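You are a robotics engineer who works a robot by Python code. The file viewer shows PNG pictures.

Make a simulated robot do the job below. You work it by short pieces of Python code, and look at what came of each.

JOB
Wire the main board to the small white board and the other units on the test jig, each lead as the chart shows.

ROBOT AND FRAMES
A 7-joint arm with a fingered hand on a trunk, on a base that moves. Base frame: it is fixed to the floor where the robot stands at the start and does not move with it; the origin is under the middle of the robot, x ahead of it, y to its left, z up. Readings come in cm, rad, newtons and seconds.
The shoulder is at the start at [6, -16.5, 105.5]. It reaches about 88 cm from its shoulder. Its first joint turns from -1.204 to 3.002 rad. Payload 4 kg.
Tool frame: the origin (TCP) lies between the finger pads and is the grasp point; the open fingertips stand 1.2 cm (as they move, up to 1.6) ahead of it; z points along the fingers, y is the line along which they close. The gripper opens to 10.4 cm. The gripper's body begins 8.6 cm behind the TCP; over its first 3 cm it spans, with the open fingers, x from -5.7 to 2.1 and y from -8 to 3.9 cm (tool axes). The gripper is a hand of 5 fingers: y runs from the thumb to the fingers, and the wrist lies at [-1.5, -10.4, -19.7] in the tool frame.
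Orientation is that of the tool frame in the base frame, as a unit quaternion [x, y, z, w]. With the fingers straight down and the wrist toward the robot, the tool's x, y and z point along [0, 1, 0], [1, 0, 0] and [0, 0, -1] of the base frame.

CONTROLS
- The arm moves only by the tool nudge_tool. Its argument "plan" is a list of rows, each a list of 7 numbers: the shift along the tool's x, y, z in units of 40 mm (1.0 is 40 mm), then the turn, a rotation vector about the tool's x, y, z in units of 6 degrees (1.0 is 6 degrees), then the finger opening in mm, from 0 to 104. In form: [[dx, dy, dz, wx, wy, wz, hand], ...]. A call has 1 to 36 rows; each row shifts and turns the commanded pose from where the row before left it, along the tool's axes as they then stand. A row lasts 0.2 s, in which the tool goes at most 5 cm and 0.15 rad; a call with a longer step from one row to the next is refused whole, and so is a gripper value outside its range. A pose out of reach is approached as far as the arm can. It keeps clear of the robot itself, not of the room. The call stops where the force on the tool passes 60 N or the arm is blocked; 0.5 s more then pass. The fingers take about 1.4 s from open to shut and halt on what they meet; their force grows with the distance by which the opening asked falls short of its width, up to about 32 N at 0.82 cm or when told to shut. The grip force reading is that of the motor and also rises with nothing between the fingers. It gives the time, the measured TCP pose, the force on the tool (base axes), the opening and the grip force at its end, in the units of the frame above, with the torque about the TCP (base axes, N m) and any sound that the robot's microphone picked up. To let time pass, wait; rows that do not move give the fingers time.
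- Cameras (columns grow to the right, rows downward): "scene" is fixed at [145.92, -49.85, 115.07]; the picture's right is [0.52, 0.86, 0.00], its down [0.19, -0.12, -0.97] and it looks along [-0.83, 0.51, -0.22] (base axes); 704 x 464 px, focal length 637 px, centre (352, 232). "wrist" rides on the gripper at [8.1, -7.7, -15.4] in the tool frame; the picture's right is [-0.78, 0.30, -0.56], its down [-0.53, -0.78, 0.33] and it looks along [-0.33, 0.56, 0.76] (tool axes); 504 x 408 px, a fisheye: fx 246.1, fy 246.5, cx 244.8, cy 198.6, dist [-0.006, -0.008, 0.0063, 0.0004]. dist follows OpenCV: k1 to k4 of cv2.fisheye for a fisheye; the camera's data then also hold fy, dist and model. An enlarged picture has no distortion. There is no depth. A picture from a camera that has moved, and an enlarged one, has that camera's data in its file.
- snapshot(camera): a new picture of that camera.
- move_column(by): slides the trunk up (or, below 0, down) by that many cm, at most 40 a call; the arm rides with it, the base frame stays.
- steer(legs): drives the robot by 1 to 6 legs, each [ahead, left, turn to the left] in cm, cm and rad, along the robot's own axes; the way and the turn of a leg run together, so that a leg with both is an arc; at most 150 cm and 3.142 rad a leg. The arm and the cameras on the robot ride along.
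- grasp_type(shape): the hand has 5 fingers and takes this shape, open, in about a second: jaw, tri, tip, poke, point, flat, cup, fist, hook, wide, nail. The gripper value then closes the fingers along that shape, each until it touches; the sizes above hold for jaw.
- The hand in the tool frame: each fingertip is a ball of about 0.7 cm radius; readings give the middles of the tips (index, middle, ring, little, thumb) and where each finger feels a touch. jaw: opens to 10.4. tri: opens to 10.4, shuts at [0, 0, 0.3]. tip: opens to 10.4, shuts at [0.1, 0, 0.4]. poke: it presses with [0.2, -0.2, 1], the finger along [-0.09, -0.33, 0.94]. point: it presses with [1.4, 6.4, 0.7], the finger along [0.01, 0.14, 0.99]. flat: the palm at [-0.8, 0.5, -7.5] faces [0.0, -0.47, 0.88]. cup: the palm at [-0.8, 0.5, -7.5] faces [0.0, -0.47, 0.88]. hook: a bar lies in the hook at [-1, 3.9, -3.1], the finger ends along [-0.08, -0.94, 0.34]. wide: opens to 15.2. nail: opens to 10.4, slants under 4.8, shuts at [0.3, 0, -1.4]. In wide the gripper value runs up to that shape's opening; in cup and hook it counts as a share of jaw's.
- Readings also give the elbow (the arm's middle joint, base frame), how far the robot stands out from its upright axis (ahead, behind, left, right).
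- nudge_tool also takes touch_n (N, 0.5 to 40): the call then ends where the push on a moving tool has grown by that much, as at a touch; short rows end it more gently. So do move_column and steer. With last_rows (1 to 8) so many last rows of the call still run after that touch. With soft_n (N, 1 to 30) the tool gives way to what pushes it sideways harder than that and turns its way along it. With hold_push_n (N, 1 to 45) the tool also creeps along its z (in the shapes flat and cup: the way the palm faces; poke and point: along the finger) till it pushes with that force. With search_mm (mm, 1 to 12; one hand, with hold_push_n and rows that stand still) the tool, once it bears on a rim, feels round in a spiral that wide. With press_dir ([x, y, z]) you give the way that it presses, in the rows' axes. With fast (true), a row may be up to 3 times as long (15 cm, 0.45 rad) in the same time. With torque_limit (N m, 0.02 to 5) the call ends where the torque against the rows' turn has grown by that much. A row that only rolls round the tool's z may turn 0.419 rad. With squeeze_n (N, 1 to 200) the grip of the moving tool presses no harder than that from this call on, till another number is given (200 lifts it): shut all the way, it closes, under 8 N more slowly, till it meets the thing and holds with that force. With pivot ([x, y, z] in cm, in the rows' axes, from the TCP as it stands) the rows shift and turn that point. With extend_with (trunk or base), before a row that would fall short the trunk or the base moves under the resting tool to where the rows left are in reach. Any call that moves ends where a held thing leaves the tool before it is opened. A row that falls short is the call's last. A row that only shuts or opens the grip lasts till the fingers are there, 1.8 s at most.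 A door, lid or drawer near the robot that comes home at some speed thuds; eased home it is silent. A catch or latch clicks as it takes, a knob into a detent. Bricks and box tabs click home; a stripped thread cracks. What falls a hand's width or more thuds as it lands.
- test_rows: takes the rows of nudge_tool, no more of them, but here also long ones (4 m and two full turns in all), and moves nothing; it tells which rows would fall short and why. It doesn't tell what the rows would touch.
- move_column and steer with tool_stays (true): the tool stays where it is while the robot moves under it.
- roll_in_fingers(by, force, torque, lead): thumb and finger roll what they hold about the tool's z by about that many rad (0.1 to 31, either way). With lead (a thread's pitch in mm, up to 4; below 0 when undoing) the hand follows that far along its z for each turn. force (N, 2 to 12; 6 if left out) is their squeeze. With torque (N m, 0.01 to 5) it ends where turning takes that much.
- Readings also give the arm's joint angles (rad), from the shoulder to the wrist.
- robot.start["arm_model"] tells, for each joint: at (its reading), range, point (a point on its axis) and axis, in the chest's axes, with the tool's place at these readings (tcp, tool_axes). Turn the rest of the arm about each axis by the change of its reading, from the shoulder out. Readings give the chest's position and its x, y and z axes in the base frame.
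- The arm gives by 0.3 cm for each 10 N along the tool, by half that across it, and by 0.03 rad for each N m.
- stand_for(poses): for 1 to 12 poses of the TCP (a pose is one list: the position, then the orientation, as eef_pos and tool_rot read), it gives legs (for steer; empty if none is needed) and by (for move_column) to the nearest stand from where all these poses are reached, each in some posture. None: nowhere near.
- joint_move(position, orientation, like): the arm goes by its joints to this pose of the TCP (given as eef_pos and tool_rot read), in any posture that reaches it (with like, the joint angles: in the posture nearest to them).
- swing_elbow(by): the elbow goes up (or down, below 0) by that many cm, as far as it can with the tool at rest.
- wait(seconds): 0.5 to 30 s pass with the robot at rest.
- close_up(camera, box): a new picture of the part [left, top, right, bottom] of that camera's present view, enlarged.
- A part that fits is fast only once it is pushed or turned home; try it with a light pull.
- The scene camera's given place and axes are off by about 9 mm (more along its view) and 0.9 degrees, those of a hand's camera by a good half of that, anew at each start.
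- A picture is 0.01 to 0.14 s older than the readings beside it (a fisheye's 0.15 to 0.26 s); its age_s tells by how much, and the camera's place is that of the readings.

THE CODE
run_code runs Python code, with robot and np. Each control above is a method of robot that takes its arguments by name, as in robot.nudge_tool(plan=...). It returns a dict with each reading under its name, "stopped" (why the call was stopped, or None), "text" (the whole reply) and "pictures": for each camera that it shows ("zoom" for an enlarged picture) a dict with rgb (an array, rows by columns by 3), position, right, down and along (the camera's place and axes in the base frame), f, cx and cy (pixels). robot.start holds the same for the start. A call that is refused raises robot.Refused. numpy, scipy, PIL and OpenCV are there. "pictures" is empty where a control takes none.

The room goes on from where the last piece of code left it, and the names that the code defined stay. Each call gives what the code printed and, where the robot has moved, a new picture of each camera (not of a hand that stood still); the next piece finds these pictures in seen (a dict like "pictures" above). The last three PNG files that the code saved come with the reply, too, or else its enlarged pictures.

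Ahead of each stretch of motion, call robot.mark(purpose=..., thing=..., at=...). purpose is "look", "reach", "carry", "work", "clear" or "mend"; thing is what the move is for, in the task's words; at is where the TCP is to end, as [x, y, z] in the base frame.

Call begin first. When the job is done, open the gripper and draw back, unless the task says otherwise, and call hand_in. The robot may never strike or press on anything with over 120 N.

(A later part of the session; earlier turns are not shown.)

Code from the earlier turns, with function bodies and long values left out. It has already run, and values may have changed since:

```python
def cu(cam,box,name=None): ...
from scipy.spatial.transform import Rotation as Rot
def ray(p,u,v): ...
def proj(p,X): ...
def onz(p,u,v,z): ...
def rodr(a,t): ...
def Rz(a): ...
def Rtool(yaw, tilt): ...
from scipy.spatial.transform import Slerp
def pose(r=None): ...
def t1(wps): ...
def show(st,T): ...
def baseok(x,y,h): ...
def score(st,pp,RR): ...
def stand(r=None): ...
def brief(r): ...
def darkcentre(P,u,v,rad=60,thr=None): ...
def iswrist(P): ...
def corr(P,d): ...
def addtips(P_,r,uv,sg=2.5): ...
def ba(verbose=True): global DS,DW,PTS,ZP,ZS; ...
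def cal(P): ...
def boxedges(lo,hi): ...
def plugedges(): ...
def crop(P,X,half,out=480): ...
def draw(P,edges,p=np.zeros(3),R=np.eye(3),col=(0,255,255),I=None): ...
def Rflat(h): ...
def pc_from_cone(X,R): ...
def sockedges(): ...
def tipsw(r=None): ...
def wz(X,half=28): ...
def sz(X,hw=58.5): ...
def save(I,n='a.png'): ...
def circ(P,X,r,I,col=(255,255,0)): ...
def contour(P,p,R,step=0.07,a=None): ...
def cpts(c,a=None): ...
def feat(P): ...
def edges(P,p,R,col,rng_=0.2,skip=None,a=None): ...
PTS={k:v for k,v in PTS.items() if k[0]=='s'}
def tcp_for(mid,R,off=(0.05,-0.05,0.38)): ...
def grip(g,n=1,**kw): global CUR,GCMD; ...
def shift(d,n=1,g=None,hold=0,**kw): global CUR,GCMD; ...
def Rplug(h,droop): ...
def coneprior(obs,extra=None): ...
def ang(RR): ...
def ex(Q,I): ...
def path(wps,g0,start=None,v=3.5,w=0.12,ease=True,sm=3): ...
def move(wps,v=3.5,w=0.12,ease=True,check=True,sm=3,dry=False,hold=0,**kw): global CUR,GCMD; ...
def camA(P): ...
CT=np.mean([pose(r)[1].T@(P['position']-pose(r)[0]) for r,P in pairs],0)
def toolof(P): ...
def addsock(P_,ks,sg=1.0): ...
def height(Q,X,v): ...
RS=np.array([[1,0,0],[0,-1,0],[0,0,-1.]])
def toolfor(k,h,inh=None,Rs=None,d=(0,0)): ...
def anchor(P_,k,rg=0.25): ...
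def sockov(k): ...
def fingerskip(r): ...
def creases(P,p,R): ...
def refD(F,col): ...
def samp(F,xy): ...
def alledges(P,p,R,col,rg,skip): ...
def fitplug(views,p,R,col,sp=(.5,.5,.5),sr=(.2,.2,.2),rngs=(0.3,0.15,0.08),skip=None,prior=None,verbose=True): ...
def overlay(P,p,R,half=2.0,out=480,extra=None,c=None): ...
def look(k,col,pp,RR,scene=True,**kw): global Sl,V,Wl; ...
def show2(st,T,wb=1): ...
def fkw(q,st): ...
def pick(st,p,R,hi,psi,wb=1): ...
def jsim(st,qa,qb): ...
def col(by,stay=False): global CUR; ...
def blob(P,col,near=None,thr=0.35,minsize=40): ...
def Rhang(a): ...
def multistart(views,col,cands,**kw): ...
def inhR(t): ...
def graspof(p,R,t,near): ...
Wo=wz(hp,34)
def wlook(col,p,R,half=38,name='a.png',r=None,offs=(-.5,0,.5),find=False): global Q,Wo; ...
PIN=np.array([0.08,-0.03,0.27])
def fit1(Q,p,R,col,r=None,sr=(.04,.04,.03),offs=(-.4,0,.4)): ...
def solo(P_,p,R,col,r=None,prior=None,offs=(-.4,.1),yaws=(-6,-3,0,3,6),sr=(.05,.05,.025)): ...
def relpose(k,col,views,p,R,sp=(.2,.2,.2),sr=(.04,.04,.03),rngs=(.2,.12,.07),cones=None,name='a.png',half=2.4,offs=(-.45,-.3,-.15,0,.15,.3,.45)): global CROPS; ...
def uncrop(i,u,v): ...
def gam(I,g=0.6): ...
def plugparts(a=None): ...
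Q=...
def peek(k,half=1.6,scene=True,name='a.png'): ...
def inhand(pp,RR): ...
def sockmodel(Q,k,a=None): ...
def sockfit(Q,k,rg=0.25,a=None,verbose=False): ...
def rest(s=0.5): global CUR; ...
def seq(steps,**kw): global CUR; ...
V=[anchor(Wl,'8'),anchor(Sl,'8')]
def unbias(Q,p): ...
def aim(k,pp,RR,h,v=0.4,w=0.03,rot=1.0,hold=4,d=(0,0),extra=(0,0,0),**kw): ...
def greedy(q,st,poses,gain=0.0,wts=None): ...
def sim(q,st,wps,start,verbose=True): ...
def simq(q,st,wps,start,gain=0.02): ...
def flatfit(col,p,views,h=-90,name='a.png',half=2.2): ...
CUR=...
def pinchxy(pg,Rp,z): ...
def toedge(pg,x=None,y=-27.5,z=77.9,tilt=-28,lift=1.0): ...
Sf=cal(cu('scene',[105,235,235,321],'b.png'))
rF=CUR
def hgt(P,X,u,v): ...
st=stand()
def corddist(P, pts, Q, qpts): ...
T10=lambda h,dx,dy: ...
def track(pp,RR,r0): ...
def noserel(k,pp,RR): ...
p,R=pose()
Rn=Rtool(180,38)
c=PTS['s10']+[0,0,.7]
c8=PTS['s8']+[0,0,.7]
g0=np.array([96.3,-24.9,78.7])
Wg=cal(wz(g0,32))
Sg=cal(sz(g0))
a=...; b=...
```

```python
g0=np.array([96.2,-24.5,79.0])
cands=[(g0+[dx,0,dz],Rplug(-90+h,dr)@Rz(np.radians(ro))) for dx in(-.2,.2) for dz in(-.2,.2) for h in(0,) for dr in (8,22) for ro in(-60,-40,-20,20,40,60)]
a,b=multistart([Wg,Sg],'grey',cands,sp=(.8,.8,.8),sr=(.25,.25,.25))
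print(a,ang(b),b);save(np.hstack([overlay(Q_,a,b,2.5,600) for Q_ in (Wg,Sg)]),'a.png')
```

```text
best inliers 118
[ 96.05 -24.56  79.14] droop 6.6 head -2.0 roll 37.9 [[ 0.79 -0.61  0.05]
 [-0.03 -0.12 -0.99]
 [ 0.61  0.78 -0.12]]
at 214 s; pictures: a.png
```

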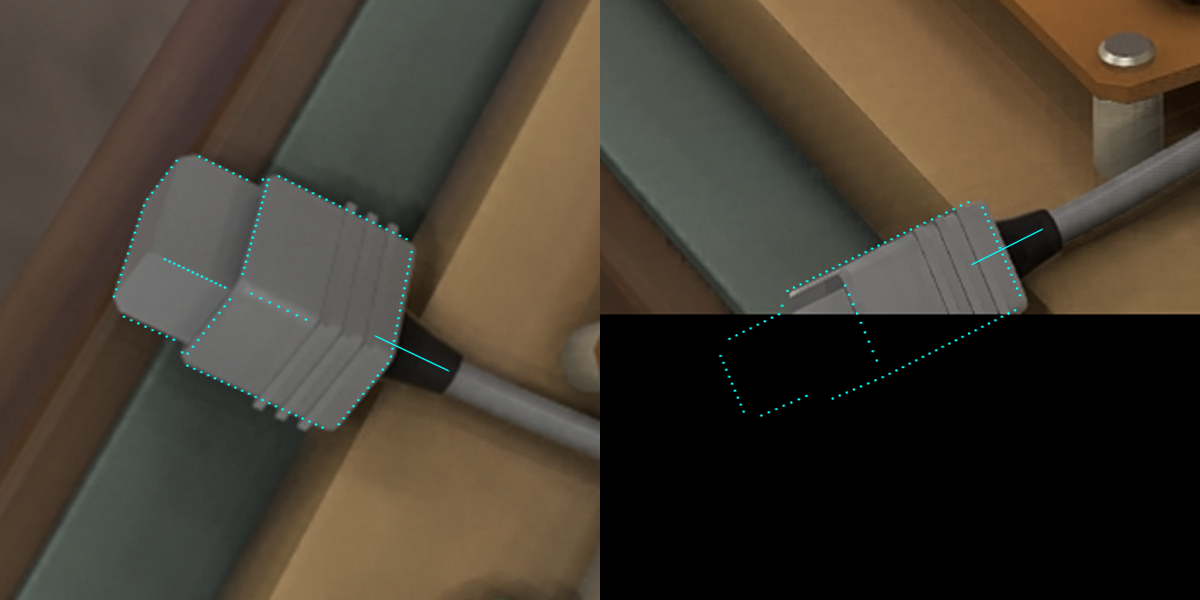

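```python
pg2,Rg2=a,b;Rq=Rtool(180,6)@rodr(np.array([1.,0,0]),np.radians(0))
Rq=rodr(np.array([0,1.,0]),np.radians(-6))@Rtool(180,6)
tq=pg2-Rq@np.array([0.06,-0.05,0.36]);print(tq)
robot.mark(purpose='reach',thing='grey lead, second plug',at=[float(x) for x in tq])
move([(tq+[0,0,4.5],Rq,27),(tq+[0,0,1.9],Rq,27)],v=2.2,hold=4)
Wg=cal(wz(pg2,32));a,b=multistart([Wg,Sg],'grey',[(pg2,Rg2)],skip=fingerskip(CUR));print(a,ang(b));save(overlay(Wg,a,b,3.5,600));print(tipsw())
Z=cu('scene',[250,380,378,464],'b.png')
```

```text
[ 95.97 -24.54  79.5 ]
t 216.6 pos [95.99, -24.54, 81.56] rot [0.708, -0.702, 0.001, -0.072] F [0.2, 0.6, -0.1] T [-0.04, 0.01, -0.03] gap 2.5 grip 0.0 stopped None
    ['mean force: [-0.1, 0.19, -0.46]', "joints allow a turn about the tool's z of: [1.047, -3.316]"]
best inliers 105
[ 96.09 -24.48  79.17] droop 7.4 head -3.4 roll 37.6
(array([ 94.1 , -24.53,  80.96]), array([ 98.22, -24.46,  81.47]))
at 217 s; pictures: scene, wrist, a.png, b.png
```

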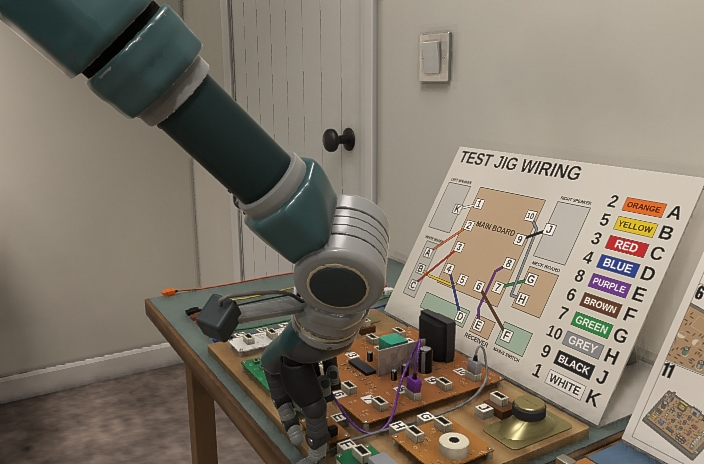

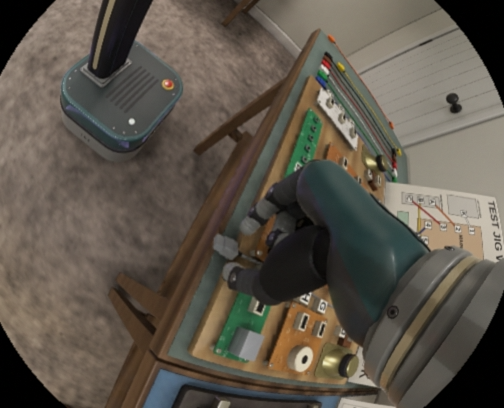

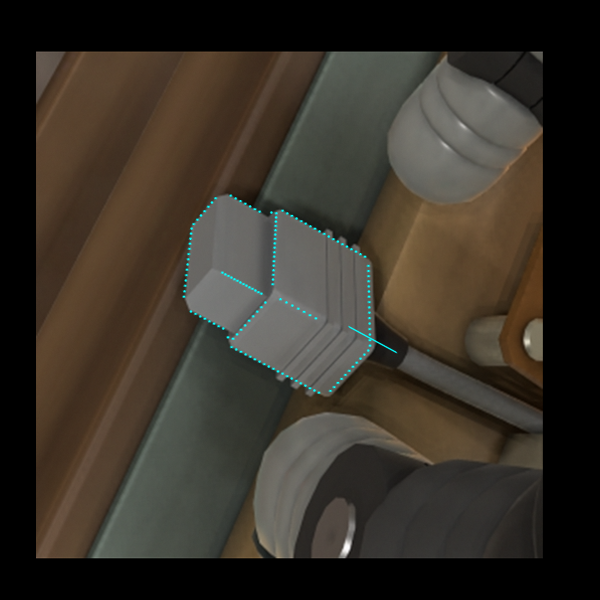

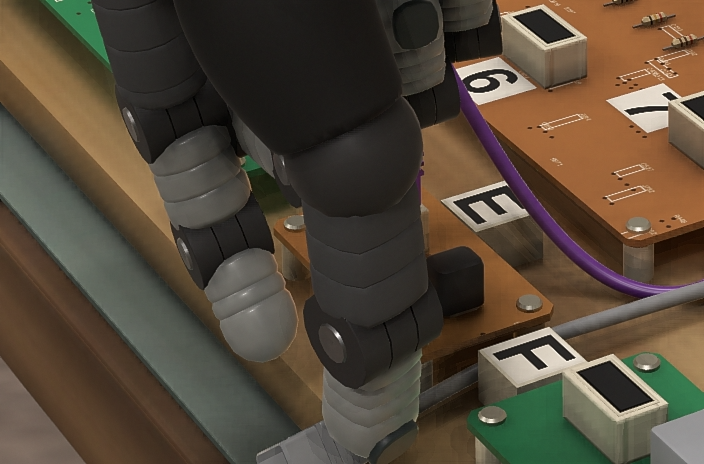

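```python
pF,RF=pose(rF)
def ontool(P,u,v,p,R,y):
    o,d=ray(P,u,v);o=R.T@(o-p);d=R.T@d;return o+d*(y-o[1])/d[1]
p,R=pose();pe=tq+[0.05,0,0.05]
for n,uv in (('ring low',(312,332)),('little low',(368,324)),('little back',(392,300)),('ring dip',(330,300))):
    for y in (1.0,2.5):
        t_=ontool(Sf,*uv,pF,RF,y);print(n,t_,'->',pe+Rq@t_)
Z=cu('scene',[270,330,398,430],'b.png')
```

```text
ring low [-3.24  1.   -3.07] -> [ 94.67 -21.64  82.81]
ring low [-3.78  2.5  -2.79] -> [ 93.2  -21.07  82.43]
little low [-4.87  1.   -3.86] -> [ 94.57 -20.1   83.77]
little low [-5.43  2.5  -3.59] -> [ 93.1  -19.51  83.41]
little back [-5.29  1.   -4.85] -> [ 94.46 -19.78  84.79]
little back [-5.86  2.5  -4.59] -> [ 92.99 -19.19  84.44]
ring dip [-3.36  1.   -4.23] -> [ 94.54 -21.63  83.98]
ring dip [-3.91  2.5  -3.97] -> [ 93.07 -21.07  83.62]
at 217 s; pictures: b.png
```

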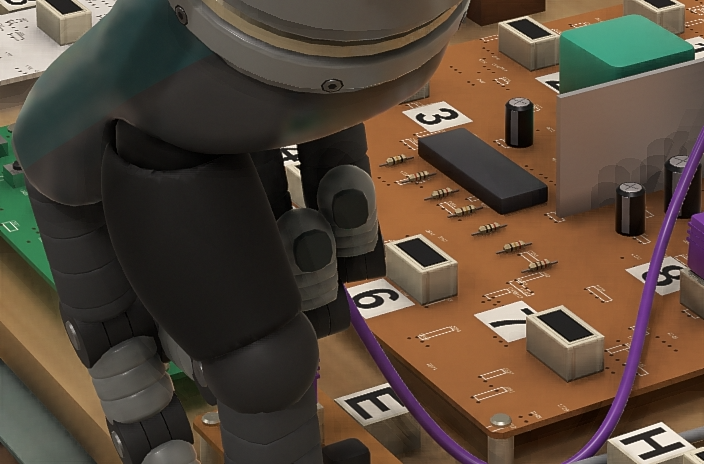

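```python
pg2,Rg2=a,b;Rq=rodr(np.array([0,1.,0]),np.radians(-5))@Rtool(180,13)
tq=pg2-Rq@np.array([0.06,-0.05,0.36]);print(tq)
move([(tq+[0,0,.8],Rq,27),(tq,Rq,27)],v=0.6,w=0.06,ease=False,check=False,touch_n=2.5,hold=2)
print(tipsw())
if abs(pose()[0][2]-tq[2])<0.3:
    grip(0,squeeze_n=5);rest();print(CUR['fingertips'])
    a,b,o_,Ri_=wlook('grey',pg2,Rg2,offs=(-.2,.2))
```

```text
[ 96.   -24.5   79.53]
t 218.3 pos [96.1, -24.65, 79.5] rot [0.705, -0.699, -0.049, -0.112] F [0.4, 0.2, 0.5] T [-0.03, 0.03, 0.01] gap 2.55 grip 0.0 stopped stopped in row 6: the force on the tool changed by as much as was asked; the commanded pose now lies on the row's line, as far along as the tool got
    ['mean force: [0.12, -0.66, 1.3]', 'touch: [[0.34, 2.21, 1.3], -, -, -, -]', "joints allow a turn about the tool's z of: [0.873, -3.142]", "stopped in row 6: the force on the tool changed by as much as was asked; the commanded pose now lies on the row's line, as far along as the tool got"]
(array([ 94.2 , -24.58,  78.93]), array([ 98.33, -24.54,  79.39]))
t 219.6 pos [96.1, -24.61, 79.54] rot [0.705, -0.699, -0.049, -0.112] F [0.4, -0.2, 0.8] T [0.02, -0.01, 0.04] gap 1.06 grip 5.1 stopped None
    ['mean force: [-0.13, -0.21, 0.04]', 'touch: [[-0.02, 0.9, 0.2], -, -, -, [-0.04, -0.96, 0.31]]', "joints allow a turn about the tool's z of: [0.873, -3.142]"]
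t 220.1 pos [96.09, -24.61, 79.54] rot [0.705, -0.699, -0.049, -0.112] F [0.4, -1.1, -0.5] T [-0.01, -0.01, -0.02] gap 1.02 grip 5.4 stopped None
    ['mean force: [0.11, -0.01, -0.16]', 'touch: [[0.03, 0.91, 0.13], -, -, -, [-0.02, -0.83, 0.33]]']
[[0.02, 1.36, 0.44], [-0.83, -0.28, -5.5], [-2.38, -0.58, -6.35], [-3.65, -0.81, -6.8], [0.1, -1.5, 0.4]]
best inliers 84
[ 96.15 -24.66  79.34] droop 9.8 head -4.5 roll 33.7 in tool [ 0.08 -0.18  0.  ] axes x [-0.04 -0.88 -0.48] z [ 1.   -0.02 -0.05]
at 220 s; pictures: scene, wrist, a.png
```

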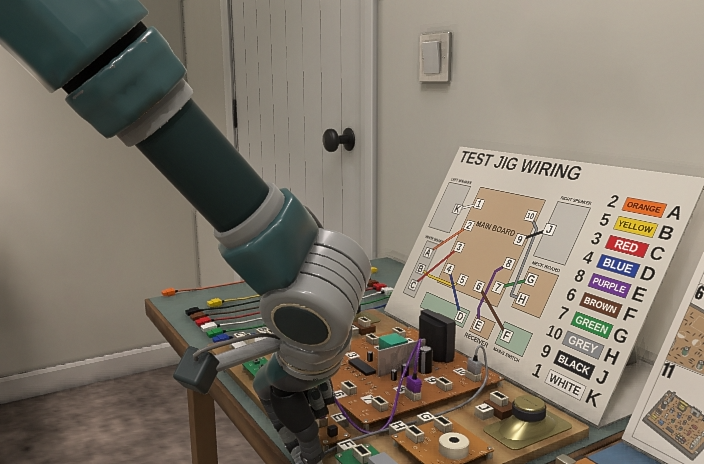

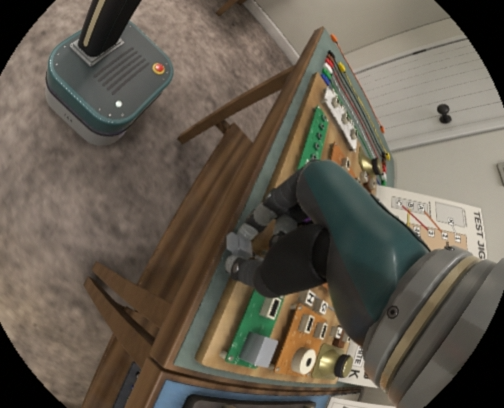

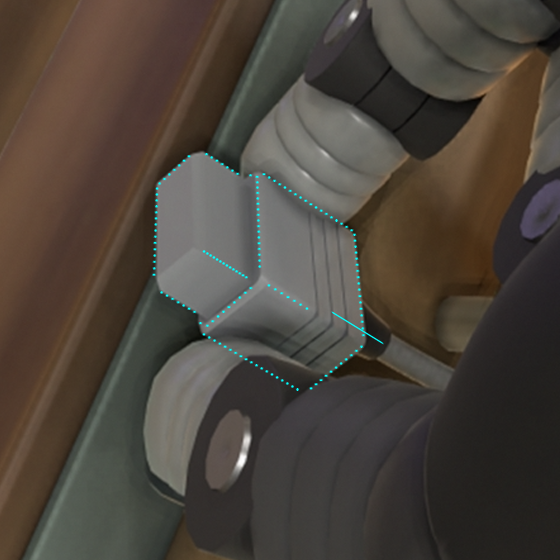

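```python
robot.mark(purpose='carry',thing='grey lead, second plug, past the table edge for a square grip',at=[96.1,-27.7,78.5])
p,R=pose()
move([(p+[0,-1,0.25],R,0),(p+[0,-2.4,0],R,0),(p+[0,-3.1,-0.9],R,0)],v=0.6,ease=False,check=False,touch_n=2.0,hold=1)
if not CUR['stopped']:
    robot.mark(purpose='reach',thing='grey lead, second plug, square grip',at=[96.1,-27.4,77.4])
    grip(28);rest(0.6)
g0=np.array([96.1,-27.4,77.4]);Wg=cal(wz(g0,34))
cands=[(g0+[0,dy,dz],Rplug(-90,dr)@Rz(np.radians(ro))) for dy in(-.2,.3) for dz in(-.5,0,.5) for dr in (25,42) for ro in(10,25,40,55)]
a,b=multistart([Wg],'grey',cands,sp=(1,1,1),sr=(.25,.25,.25),skip=fingerskip(CUR))
print(a,ang(b),b);save(overlay(Wg,a,b,3,600),'a.png');Z=cu('scene',[280,310,514,464],'b.png')
```

```text
t 221.9 pos [96.1, -27.67, 78.46] rot [0.705, -0.699, -0.049, -0.112] F [0.0, -0.1, 0.7] T [0.02, 0.0, 0.04] gap 1.01 grip 5.0 stopped None
    ['touch: [[0.02, 0.97, 0.24], -, -, -, [0.0, -0.83, 0.3]]', "joints allow a turn about the tool's z of: [2.443, -3.142]"]
t 223.4 pos [96.12, -27.67, 78.49] rot [0.705, -0.699, -0.049, -0.112] F [-0.2, 0.0, 0.4] T [0.02, 0.0, 0.0] gap 2.92 grip 0.1 stopped None
    ['mean force: [-0.07, 0.18, 0.16]', "joints allow a turn about the tool's z of: [2.443, -3.142]"]
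t 224.0 pos [96.11, -27.67, 78.49] rot [0.705, -0.699, -0.049, -0.112] F [0.5, -0.8, 0.7] T [0.0, 0.01, 0.01] gap 2.92 grip 0.2 stopped None
    ['mean force: [0.19, -0.07, -0.26]']
best inliers 85
[ 96.24 -27.34  77.58] droop 33.0 head -20.7 roll 28.9 [[ 0.82 -0.57  0.  ]
 [-0.31 -0.45 -0.84]
 [ 0.48  0.69 -0.54]]
at 224 s; pictures: scene, wrist, a.png, b.png
```

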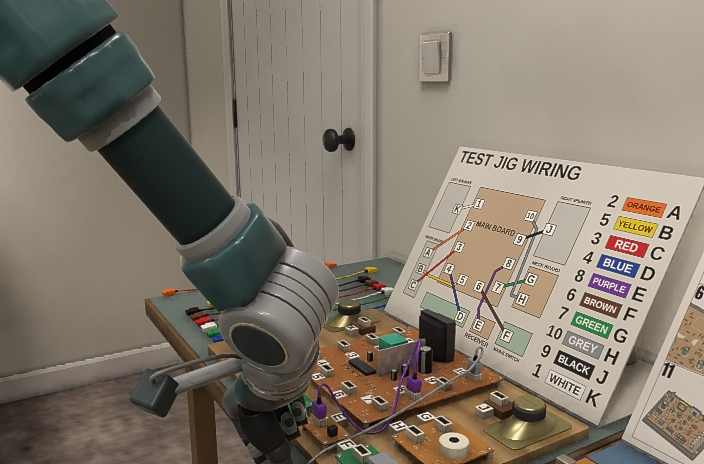

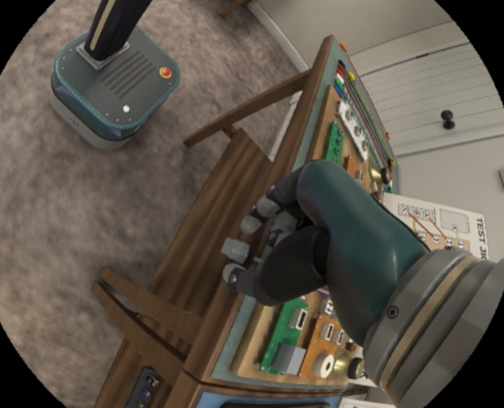

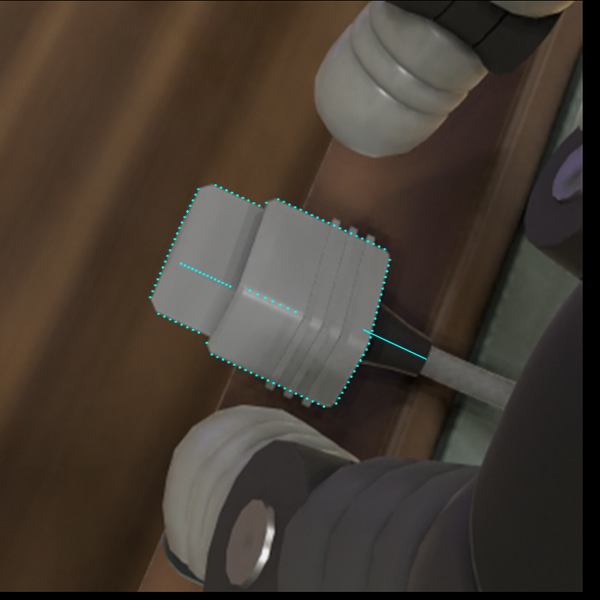

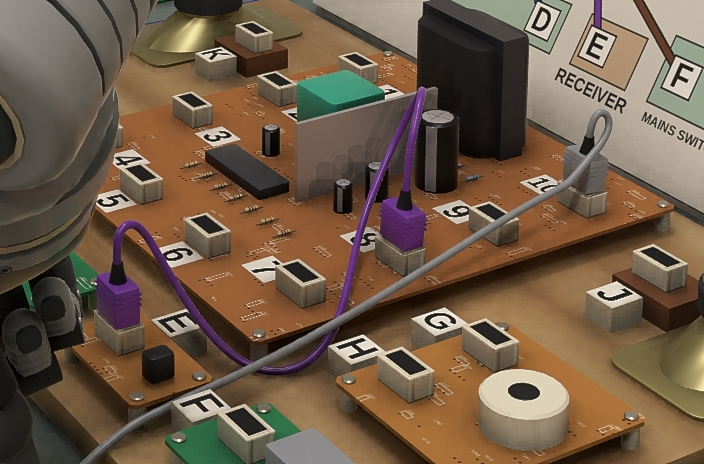

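```python
HP={'ringlow':(-3.3,1,-3.07),'ringlow2':(-3.6,2.8,-3.2),'litlow':(-4.9,1,-3.86),'litlow2':(-5.3,2.7,-4.0),'litback':(-5.8,2.5,-4.8),'litmcp':(-5.7,3.0,-8),'midlow':(-1.5,2.8,-3.0),'idxpip':(0.3,3.9,-3.0),'thumbbase':(2.2,-5,-7),'cam':tuple(CT),'wrist':(-1.5,-10.4,-19.7)}
def handpts(p,R):
    for k,v in HP.items():print('  %-9s'%k,(p+R@np.array(v)).round(1))
d=a-Wg['position'];d/=np.linalg.norm(d);pl=a+d*0.2;Rl=b
for t in (43,47):
    gp,gR,Rl_=graspof(pl,Rl,t,pose()[1]);print(t,gp);handpts(gp,gR);print(t1([(gp,gR)]));print(simq(np.array(CUR['joint angles']),stand(),[(gp,gR,0)],pose())[:3])
print(CUR['joint angles'])
```

```text
43 [ 96.08 -27.06  77.64]
  ringlow   [ 95.4 -22.8  79.4]
  ringlow2  [ 94.  -22.   78.6]
  litlow    [ 95.8 -21.1  79.9]
  litlow2   [ 94.5 -20.2  79.1]
  litback   [ 94.5 -19.6  79.8]
  litmcp    [ 92.8 -18.5  82.4]
  midlow    [ 93.2 -23.9  78.7]
  idxpip    [ 91.6 -25.2  78.4]
  thumbbase [ 96.5 -28.4  86.4]
  cam       [ 93.  -32.   95.7]
  wrist     [ 97.4 -22.9  99.5]
every row is in reach
(array([ 1.2 ,  1.33, -2.06,  1.48, -1.33,  0.76,  2.01]), np.float64(0.4830817310831015), np.float64(0.26448947115504506))
47 [ 96.07 -27.07  77.65]
  ringlow   [ 95.2 -23.   79.6]
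  ringlow2  [ 93.8 -22.1  78.8]
  litlow    [ 95.5 -21.3  80.2]
  litlow2   [ 94.2 -20.4  79.5]
  litback   [ 94.2 -19.8  80.2]
  litmcp    [ 92.4 -19.   82.8]
  midlow    [ 93.1 -24.1  78.8]
  idxpip    [ 91.5 -25.4  78.4]
  thumbbase [ 96.3 -28.9  86.3]
  cam       [ 92.7 -33.1  95.3]
  wrist     [ 96.8 -24.1  99.8]
every row is in reach
(array([ 1.19,  1.36, -2.05,  1.54, -1.41,  0.7 ,  2.03]), np.float64(0.4883740861143697), np.float64(0.26646251294240586))
[1.122, 1.489, -2.084, 1.435, -0.478, 0.723, 0.602]
at 224 s; pictures: scene, wrist
```

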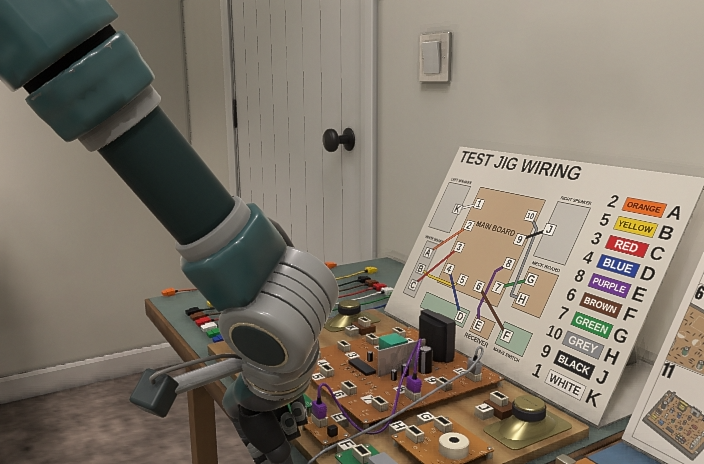

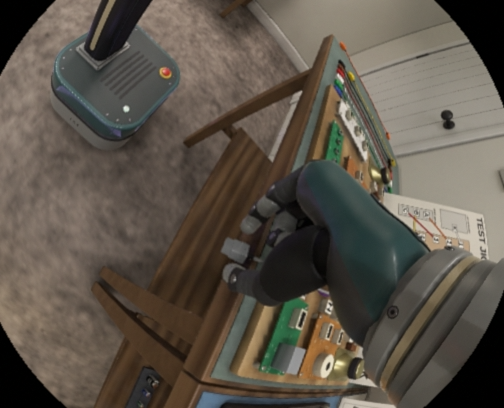

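```python
HP.update({'ringlow':(-3.3,1,-2.7),'ringlow2':(-3.6,2.8,-2.9),'litlow':(-4.9,1,-3.4),'litlow2':(-5.3,2.7,-3.7),'thumbip':(0.9,-2.6,-1.7),'thumbmcp':(1.3,-4.3,-4.2)})
for m,t in ((27,55),(30,53)):
    gp,gR,_=graspof(pl,Rl@Rz(np.radians(-m)),t,pose()[1]);print(m,t,gp,'tool y',gR[:,1],'z',gR[:,2]);handpts(gp,gR)
    inh=(PIN,gR.T@Rl);Pt,Rt=toolfor('H',-0.69,inh=inh);Rt2=Rt@Rz(np.radians(10));print('at H',Pt,Rt[:,1]);handpts(Pt,Rt2)
    for cz in (128,118):
        show2((st[0],st[1],st[2],cz),{'H':(Pt,Rt),'H2':(Pt,Rt2)})
Wn=cal(cu('wrist',[200,270,370,408],'a.png'))
```

```text
27 55 [ 96.12 -27.13  77.69] tool y [-0.99  0.07 -0.12] z [ 0.12 -0.04 -0.99]
  ringlow   [ 95.1 -23.7  80.2]
  ringlow2  [ 93.3 -23.2  80.1]
  litlow    [ 95.1 -22.   80.8]
  litlow2   [ 93.4 -21.5  80.9]
  litback   [ 93.5 -21.   82. ]
  litmcp    [ 92.6 -20.9  85.1]
  midlow    [ 93.1 -25.3  80.3]
  idxpip    [ 91.9 -27.   80.2]
  thumbbase [100.1 -29.4  85.3]
  cam       [101.3 -35.1  94.1]
  wrist     [104.2 -25.6  98.4]
  thumbip   [ 98.4 -28.1  79.7]
  thumbmcp  [ 99.8 -28.6  82.4]
at H [ 99.37 -14.09  81.94] [-0.89 -0.45  0.  ]
  ringlow   [ 99.1 -14.5  86.3]
  ringlow2  [ 97.5 -15.1  86.9]
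  litlow    [ 99.2 -14.1  88. ]
  litlow2   [ 97.7 -14.7  88.7]
  litback   [ 98.3 -15.1  89.7]
  litmcp    [ 99.  -17.7  91.6]
  midlow    [ 97.8 -16.4  85.3]
  idxpip    [ 96.9 -17.8  84. ]
  thumbbase [106.8 -18.7  83.5]
  cam       [113.  -27.2  83.2]
  wrist     [116.1 -23.9  93. ]
  thumbip   [102.5 -14.9  81.8]
  thumbmcp  [105.  -16.4  82.7]
stand [ 50.3 -58.5  90.3 128. ]
     H out
    H2 out
stand [ 50.3 -58.5  90.3 118. ]
     H | ...011233445552.... | ...................
    H2 | ...0112334444441... | ...................
30 53 [ 96.13 -27.12  77.69] tool y [-1.    0.04 -0.08] z [ 0.07 -0.07 -0.99]
  ringlow   [ 95.1 -23.6  80.1]
  ringlow2  [ 93.3 -23.2  80.1]
  litlow    [ 95.1 -22.   80.7]
  litlow2   [ 93.4 -21.5  80.8]
  litback   [ 93.6 -20.9  81.9]
  litmcp    [ 92.8 -20.7  85. ]
  midlow    [ 93.2 -25.3  80.4]
  idxpip    [ 92.  -27.   80.4]
  thumbbase [100.5 -29.   85.2]
  cam       [102.3 -34.4  94.1]
  wrist     [105.1 -24.7  98. ]
  thumbip   [ 98.6 -28.   79.6]
  thumbmcp  [100.  -28.3  82.3]
at H [ 99.38 -14.08  81.95] [-0.87 -0.5   0.  ]
  ringlow   [ 99.1 -14.4  86.3]
  ringlow2  [ 97.5 -15.   86.9]
  litlow    [ 99.1 -13.9  88. ]
  litlow2   [ 97.6 -14.5  88.7]
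  litback   [ 98.2 -14.9  89.7]
  litmcp    [ 99.  -17.4  91.7]
  midlow    [ 97.8 -16.4  85.3]
  idxpip    [ 97.1 -17.9  84.1]
  thumbbase [107.  -18.2  83.7]
  cam       [113.7 -26.5  83.8]
  wrist     [116.4 -22.6  93.5]
  thumbip   [102.5 -14.7  81.9]
  thumbmcp  [105.1 -16.   82.9]
stand [ 50.3 -58.5  90.3 128. ]
     H out
    H2 out
stand [ 50.3 -58.5  90.3 118. ]
     H | ....012233444420... | ...................
    H2 | ...0012233344441... | ...................
at 224 s; pictures: a.png
```

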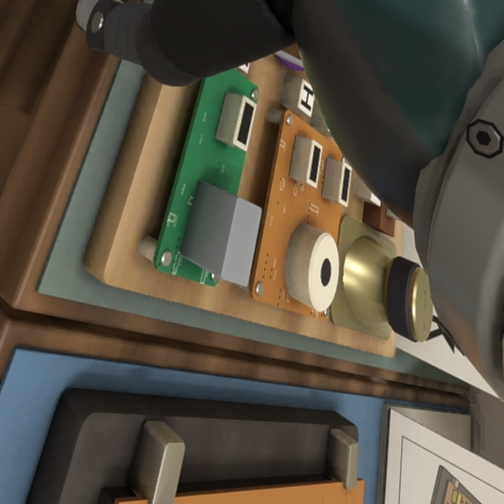

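```python
print([onz(Wn,u,v,z).round(1) for u,v,z in ((65,395,79.2),(150,422,81),(15,350,78))])
gp,gR,_=graspof(pl,Rl@Rz(np.radians(-28)),55,pose()[1])
move([(gp,gR,25)],v=0.5,w=0.07,ease=False,check=False,touch_n=2.0,hold=4)
if CUR['stopped']:rest()
Wg2=cal(wz(pl,34));a,b=multistart([Wg,Wg2],'grey',[(pl,Rl)],sp=(1,1,1),sr=(.1,.1,.1));print(a,ang(b))
a,b,o_,Ri_=wlook('grey',a,b,offs=(-.2,.2));print(CUR['fingertips'])
```

```text
[array([108.7, -23.8,  79.2]), array([108.4, -21.9,  81. ]), array([108.3, -25.2,  78. ])]
t 225.8 pos [96.01, -27.17, 77.77] rot [-0.684, 0.727, -0.05, 0.025] F [-0.2, 1.3, 0.0] T [0.04, 0.0, -0.04] gap 2.65 grip 0.0 stopped None
    ['mean force: [-0.02, 0.07, -0.04]', "joints allow a turn about the tool's z of: [1.047, -3.665]"]
best inliers 141
[ 95.94 -26.7   76.85] droop 33.1 head -16.7 roll 23.8
best inliers 87
[ 96.1  -26.92  77.38] droop 30.1 head -17.1 roll 28.4 in tool [-0.22 -0.09  0.43] axes x [ 0.22 -0.9  -0.37] z [ 0.85 -0.02  0.53]
[[0.02, 2.1, 0.48], [-0.81, -0.39, -4.71], [-2.5, -0.71, -5.55], [-3.72, -0.81, -6.11], [-0.02, -2.23, 0.3]]
at 226 s; pictures: scene, wrist, a.png
```

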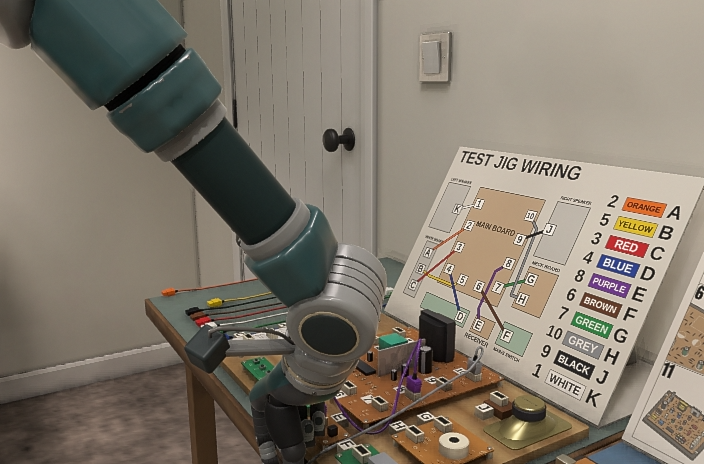

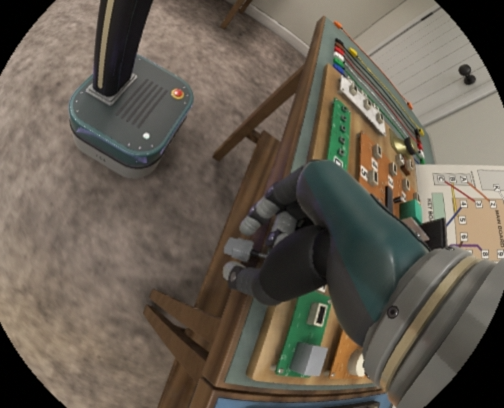

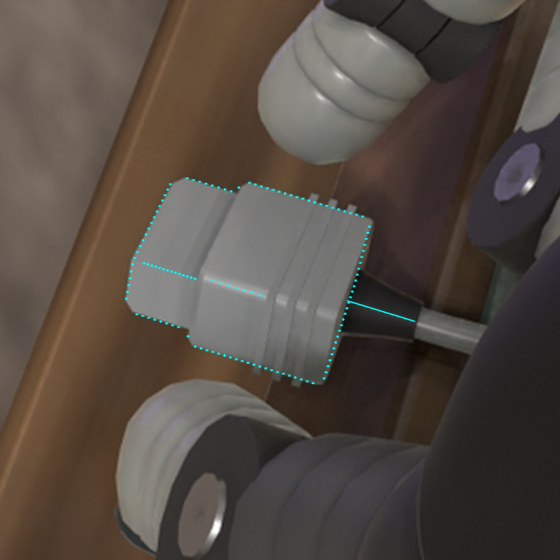

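```python
p,R=pose();shift(R@np.array([-0.33,0,0.27]),n=2,hold=4,touch_n=2.0)
if CUR['stopped']:rest()
a,b,o_,Ri_=wlook('grey',a,b,offs=(-.2,.2));print(CUR['fingertips'])
```

```text
t 227.2 pos [96.11, -26.9, 77.63] rot [-0.684, 0.727, -0.05, 0.025] F [0.2, -0.8, 1.1] T [-0.01, 0.01, -0.02] gap 2.65 grip 0.1 stopped None
    ['mean force: [0.13, -0.15, -0.39]', "joints allow a turn about the tool's z of: [1.047, -3.665]"]
best inliers 86
[ 96.01 -26.88  77.24] droop 29.8 head -15.7 roll 26.9 in tool [ 0.06 -0.01  0.37] axes x [ 0.2  -0.91 -0.35] z [ 0.85 -0.02  0.53]
[[0.02, 2.1, 0.48], [-0.81, -0.39, -4.71], [-2.5, -0.71, -5.55], [-3.72, -0.81, -6.11], [-0.02, -2.23, 0.3]]
at 227 s; pictures: scene, wrist, a.png
```

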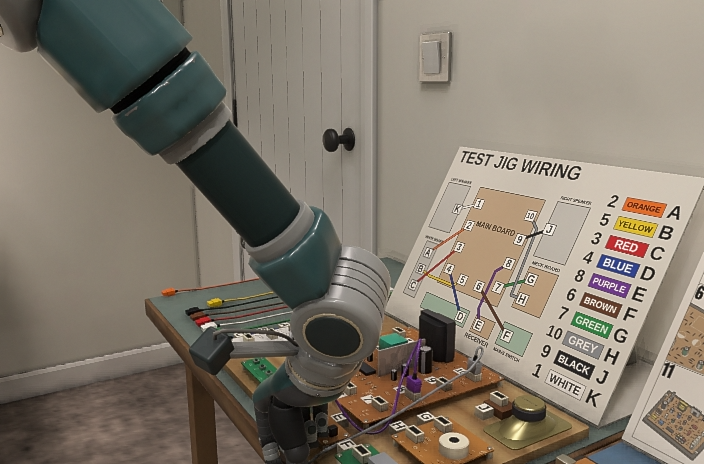

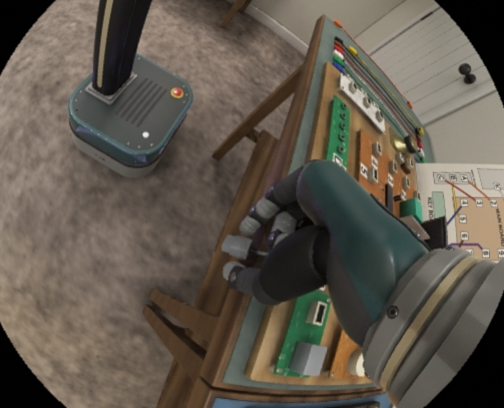

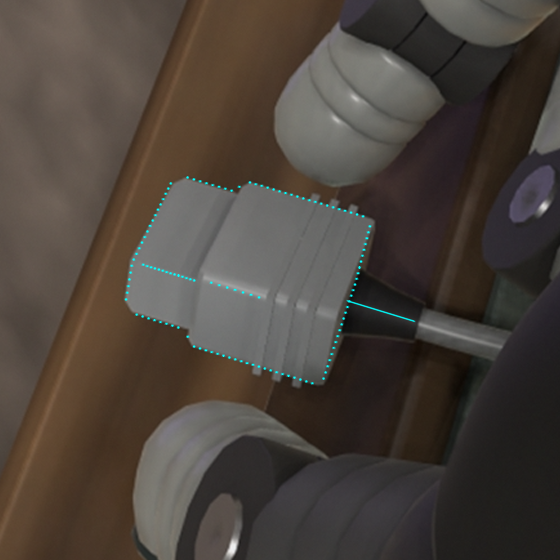

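```python
grip(0,squeeze_n=7);a,b,o_,Ri_=wlook('grey',a,b,offs=(-.2,.2),name='b.png');print(CUR['fingertips'])
grip(0,n=4,squeeze_n=18);a,b,o_,Ri_=wlook('grey',a,b,offs=(-.2,.2));print(CUR['fingertips'])
```

```text
t 228.5 pos [96.11, -26.9, 77.63] rot [-0.684, 0.727, -0.05, 0.025] F [-0.5, -0.1, -0.7] T [-0.02, -0.01, 0.03] gap 1.59 grip 6.7 stopped None
    ['mean force: [0.05, -0.09, -0.09]', 'touch: [[0.14, 0.84, 0.23], -, -, -, [-0.13, -0.93, 0.42]]', "joints allow a turn about the tool's z of: [1.047, -3.665]"]
best inliers 63
[ 96.12 -27.02  77.68] droop 30.2 head -14.3 roll 26.9 in tool [ 0.21 -0.17 -0.05] axes x [ 0.18 -0.92 -0.35] z [ 0.84 -0.04  0.54]
[[0.07, 1.36, 0.33], [-0.75, -0.34, -5.06], [-2.5, -0.75, -5.86], [-3.59, -0.85, -6.64], [-0.04, -1.38, 0.21]]
t 229.6 pos [96.03, -26.84, 77.57] rot [-0.684, 0.727, -0.05, 0.025] F [0.2, 0.3, 0.0] T [0.0, -0.03, 0.0] gap 1.28 grip 18.3 stopped None
    ['mean force: [0.05, 0.06, -0.01]', 'touch: [[0.33, 0.79, 0.32], -, -, -, [-0.07, -0.89, 0.24]]', "joints allow a turn about the tool's z of: [1.047, -3.665]"]
best inliers 61
[ 96.25 -27.12  77.62] droop 28.8 head -4.7 roll 27.6 in tool [ 0.25 -0.2  -0.05] axes x [ 0.03 -0.93 -0.37] z [ 0.83 -0.18  0.53]
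[[0.4, 1.2, 0.37], [-0.86, -0.29, -5.95], [-2.61, -0.65, -6.52], [-3.68, -0.66, -6.99], [-0.18, -1.32, 0.25]]
at 230 s; pictures: scene, wrist, b.png, a.png
```

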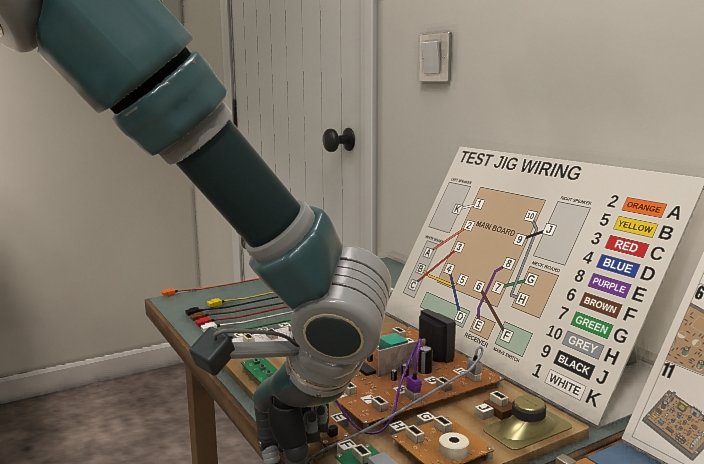

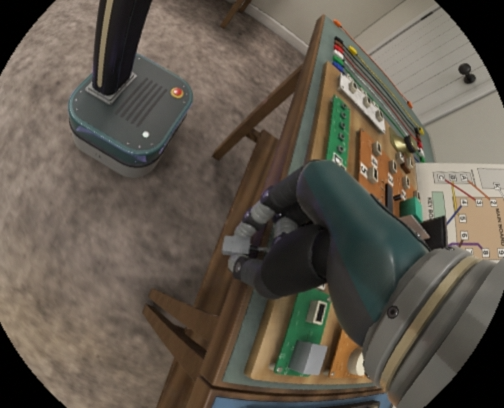

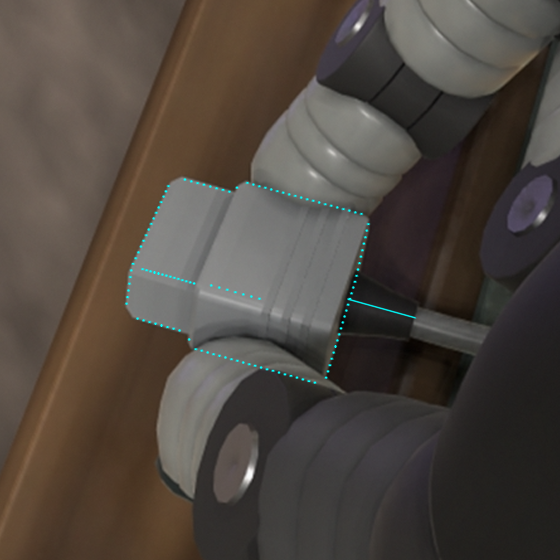

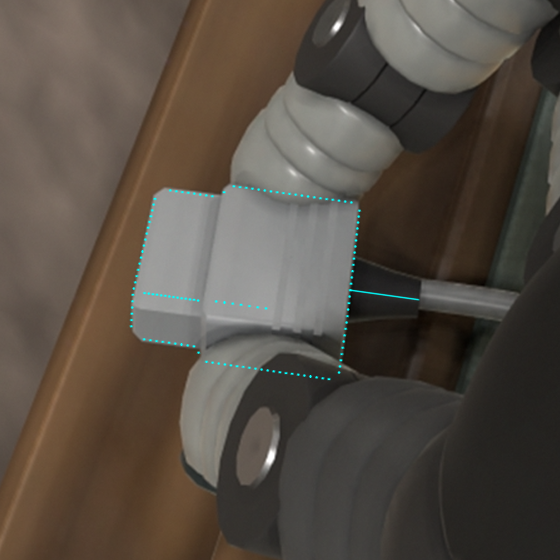

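```python
tp,tR=toolof(Wo);d=a-Q['position'];d/=np.linalg.norm(d)
pr=lambda p_,R_:[((tR.T@(p_-tp))[1]+0.07)/0.04]
cands=[(a+d*0.3,b@Rz(np.radians(y))@rodr(np.array([1.,0,0]),np.radians(x))) for y in(-14,-7,0) for x in(-6,0,6)]
a,b=multistart([Q],'grey',cands,sp=(1,1,1),sr=(.2,.2,.2),rngs=(.25,.15,.1,.07),skip=fingerskip(CUR),prior=pr)
o_,Ri_=tR.T@(a-tp),tR.T@b;print(a,ang(b),o_,Ri_);save(overlay(Q,a,b,2.2,700))
Pt,Rt=toolfor('H',-0.2,inh=(o_,Ri_));print(Pt,Rt);handpts(Pt,Rt)
```

```text
best inliers 76
[ 96.18 -27.01  77.37] droop 31.7 head 1.4 roll 16.2 [ 0.14 -0.09  0.19] [[-0.07  0.59  0.8 ]
 [-0.98  0.1  -0.16]
 [-0.18 -0.8   0.57]]
[ 99.27 -14.    82.45] [[-0.07 -0.98 -0.18]
 [-0.59 -0.1   0.8 ]
 [-0.8   0.16 -0.57]]
  ringlow   [ 99.  -14.3  86.8]
  ringlow2  [ 97.3 -14.5  87.5]
  litlow    [ 99.3 -13.9  88.5]
  litlow2   [ 97.7 -14.1  89.3]
  litback   [ 98.1 -14.7  90.3]
  litmcp    [ 98.2 -17.3  92.1]
  midlow    [ 97.2 -15.8  85.8]
  idxpip    [ 96.  -17.   84.6]
  thumbbase [105.3 -20.4  83.9]
  cam       [108.9 -30.3  83.5]
  wrist     [113.1 -27.9  93.2]
  thumbip   [102.1 -15.6  82.3]
  thumbmcp  [104.1 -17.7  83.1]
at 230 s; pictures: a.png
```

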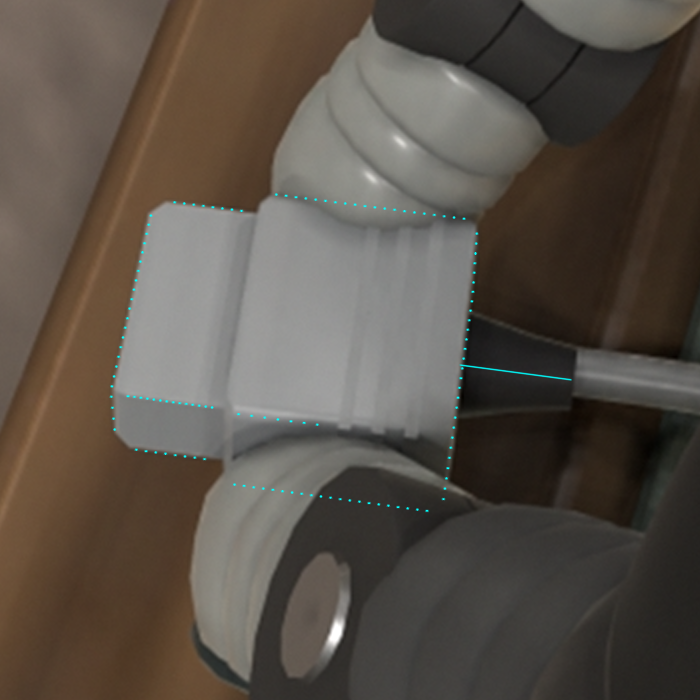

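```python
INH=(o_,Ri_);p,R=pose();Pt,Rt=toolfor('H',0.6)
Rm=Slerp([0,1],Rot.from_matrix([R,Rt]))([0.45,0.85]).as_matrix()
wps=[(p+[0,0,2],R,0),([96.8,-25,83.5],Rm[0],0),([98.6,-18,86],Rm[1],0),(Pt+[0,0,1.5],Rt,0),(Pt,Rt,0)]
qe,m,ms,Q_=simq(np.array(CUR['joint angles']),stand(),wps,(p,R));print(qe,m,ms)
Pe=toolfor('H',-0.9)[0];print(simq(qe,stand(),[(Pe,Rt@Rz(np.radians(9)),0)],(Pt,Rt))[:3])
print(move(wps,dry=True))
```

```text
[ 0.74  1.21 -1.78  0.79  0.39  1.31 -0.3 ] 0.4792623927242228 0.1830517661174731
(array([ 0.64,  1.13, -1.72,  0.67,  0.49,  1.38, -0.22]), np.float64(0.6243229182615315), np.float64(0.06317319982485536))
ok 12
True
at 230 s; pictures: scene, wrist
```

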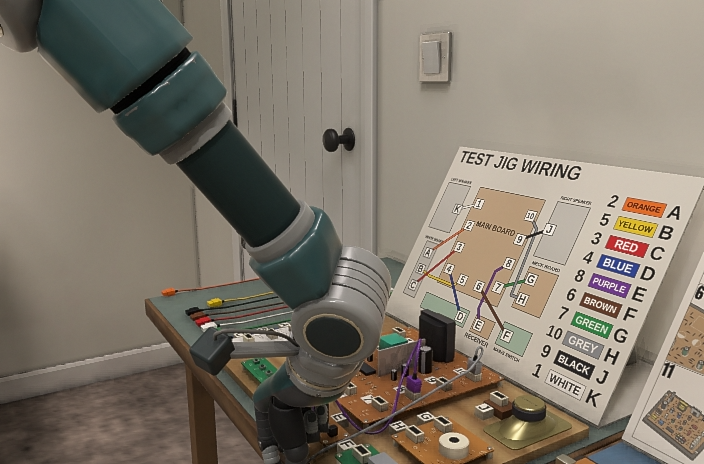

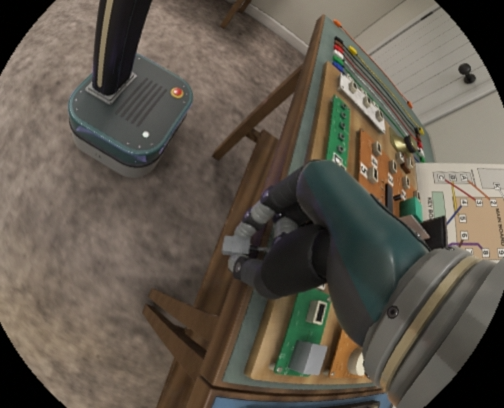

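```python
robot.mark(purpose='carry',thing='grey lead, second plug, to socket H',at=[float(x) for x in Pt])
move(wps,v=2.0,w=0.1,hold=4)
p,R=pose();pp,RR=look('H','grey',p+R@INH[0],R@INH[1],scene=False,sr=(.06,.06,.06));print(inhand(pp,RR),CUR['fingertips'])
```

```text
t 233.5 pos [99.37, -14.03, 83.14] rot [0.63, -0.623, -0.388, -0.253] F [-0.1, -0.2, 0.0] T [0.01, -0.01, -0.01] gap 1.22 grip 18.0 stopped None
    ['mean force: [0.3, 0.06, -0.28]', 'touch: [[0.41, 0.88, 0.32], -, -, -, [0.28, -0.72, 0.29]]', "joints allow a turn about the tool's z of: [3.142, -1.92]"]
  socket H shift cm [-0.16 -0.08] edges [ 2  3  0 10 10 10 10]
nose rel [-0.15 -0.23  0.23] rot err deg [-5.7  7.5 -3.5] inliers [102] along ray -0.0
(array([0.38, 0.  , 0.2 ]), array([[ 0.06,  0.51,  0.86],
       [-0.99,  0.16, -0.02],
       [-0.15, -0.85,  0.51]])) [[0.25, 1.24, 0.36], [-0.86, -0.29, -5.95], [-2.51, -0.46, -6.5], [-3.68, -0.66, -6.99], [0.31, -1.22, 0.21]]
at 234 s; pictures: scene, wrist, a.png
```

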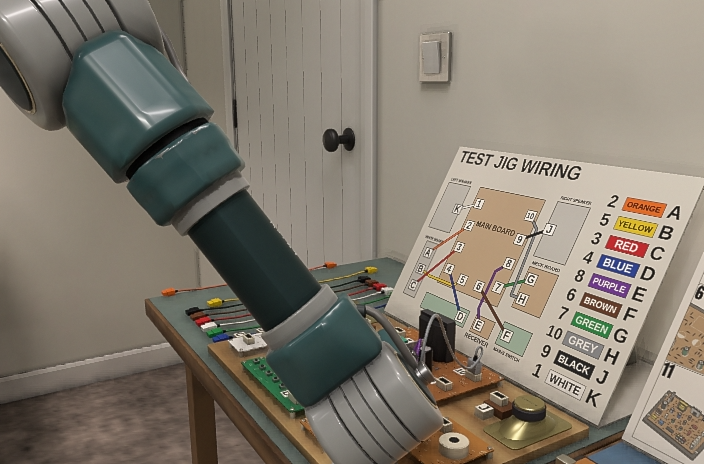

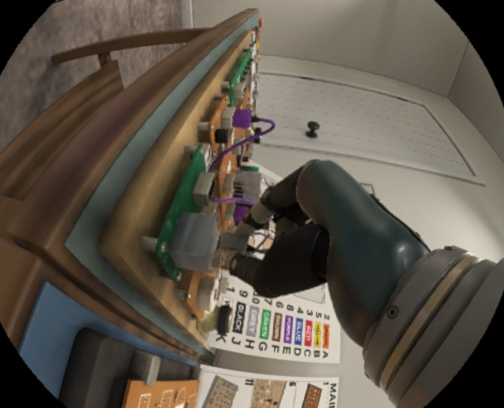

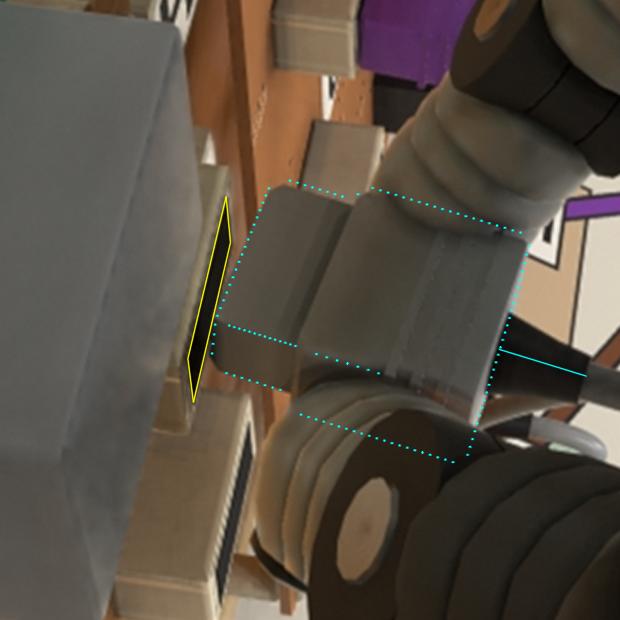

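```python
Qa=V[0];d=pp-Qa['position'];d/=np.linalg.norm(d);res=[]
for s_ in (-.4,-.2,0,.2,.4):
    a,b=fitplug([Qa],pp+d*s_,RR,'grey',sp=(1,1,1),sr=(.1,.1,.1),rngs=(.15,.1,.07,.05),skip=fingerskip(CUR),verbose=False)
    n=sum(int((np.abs(((proj(P,a+M@b.T)-e)*N).sum(1))/sc<0.02).sum()) for P,M,e,N,sc in fitplug.E)
    print(s_,round((a-pp)@d,2),n,noserel('H',a,b),np.degrees(Rot.from_matrix(b@(RS if b[0,0]>0 else RS@Rz(np.pi)).T).as_rotvec()).round(1))
print(d);W_=wz(PTS['sG']+[0,0,.5],40);anchor(W_,'G');anchor(wz(PTS['sF'],45),'F')
c=PTS['sH']+[0,0,.6];save(gam(crop(Qa,c,1.8,800)['rgb'],.7));Z=cu('scene',[380,290,560,409],'b.png')
```

```text
-0.4 0.09 70 [-0.21 -0.12  0.2 ] [-5.9  9.8 -5.5]
-0.2 0.11 70 [-0.22 -0.11  0.2 ] [-6.   9.9 -5.5]
0 0.16 67 [-0.26 -0.02  0.19] [-3.8  9.7 -5.1]
0.2 0.13 70 [-0.23 -0.08  0.2 ] [-5.6 10.  -5.4]
0.4 0.14 70 [-0.24 -0.08  0.2 ] [-5.7 10.1 -5.3]
[-0.5   0.86 -0.07]
  socket G shift cm [-0.18 -0.07] edges [ 9  5  0 10  7 10  7]
  socket F shift cm [-0.14 -0.09] edges [10 10  0 10 10 10 10]
at 234 s; pictures: a.png, b.png
```

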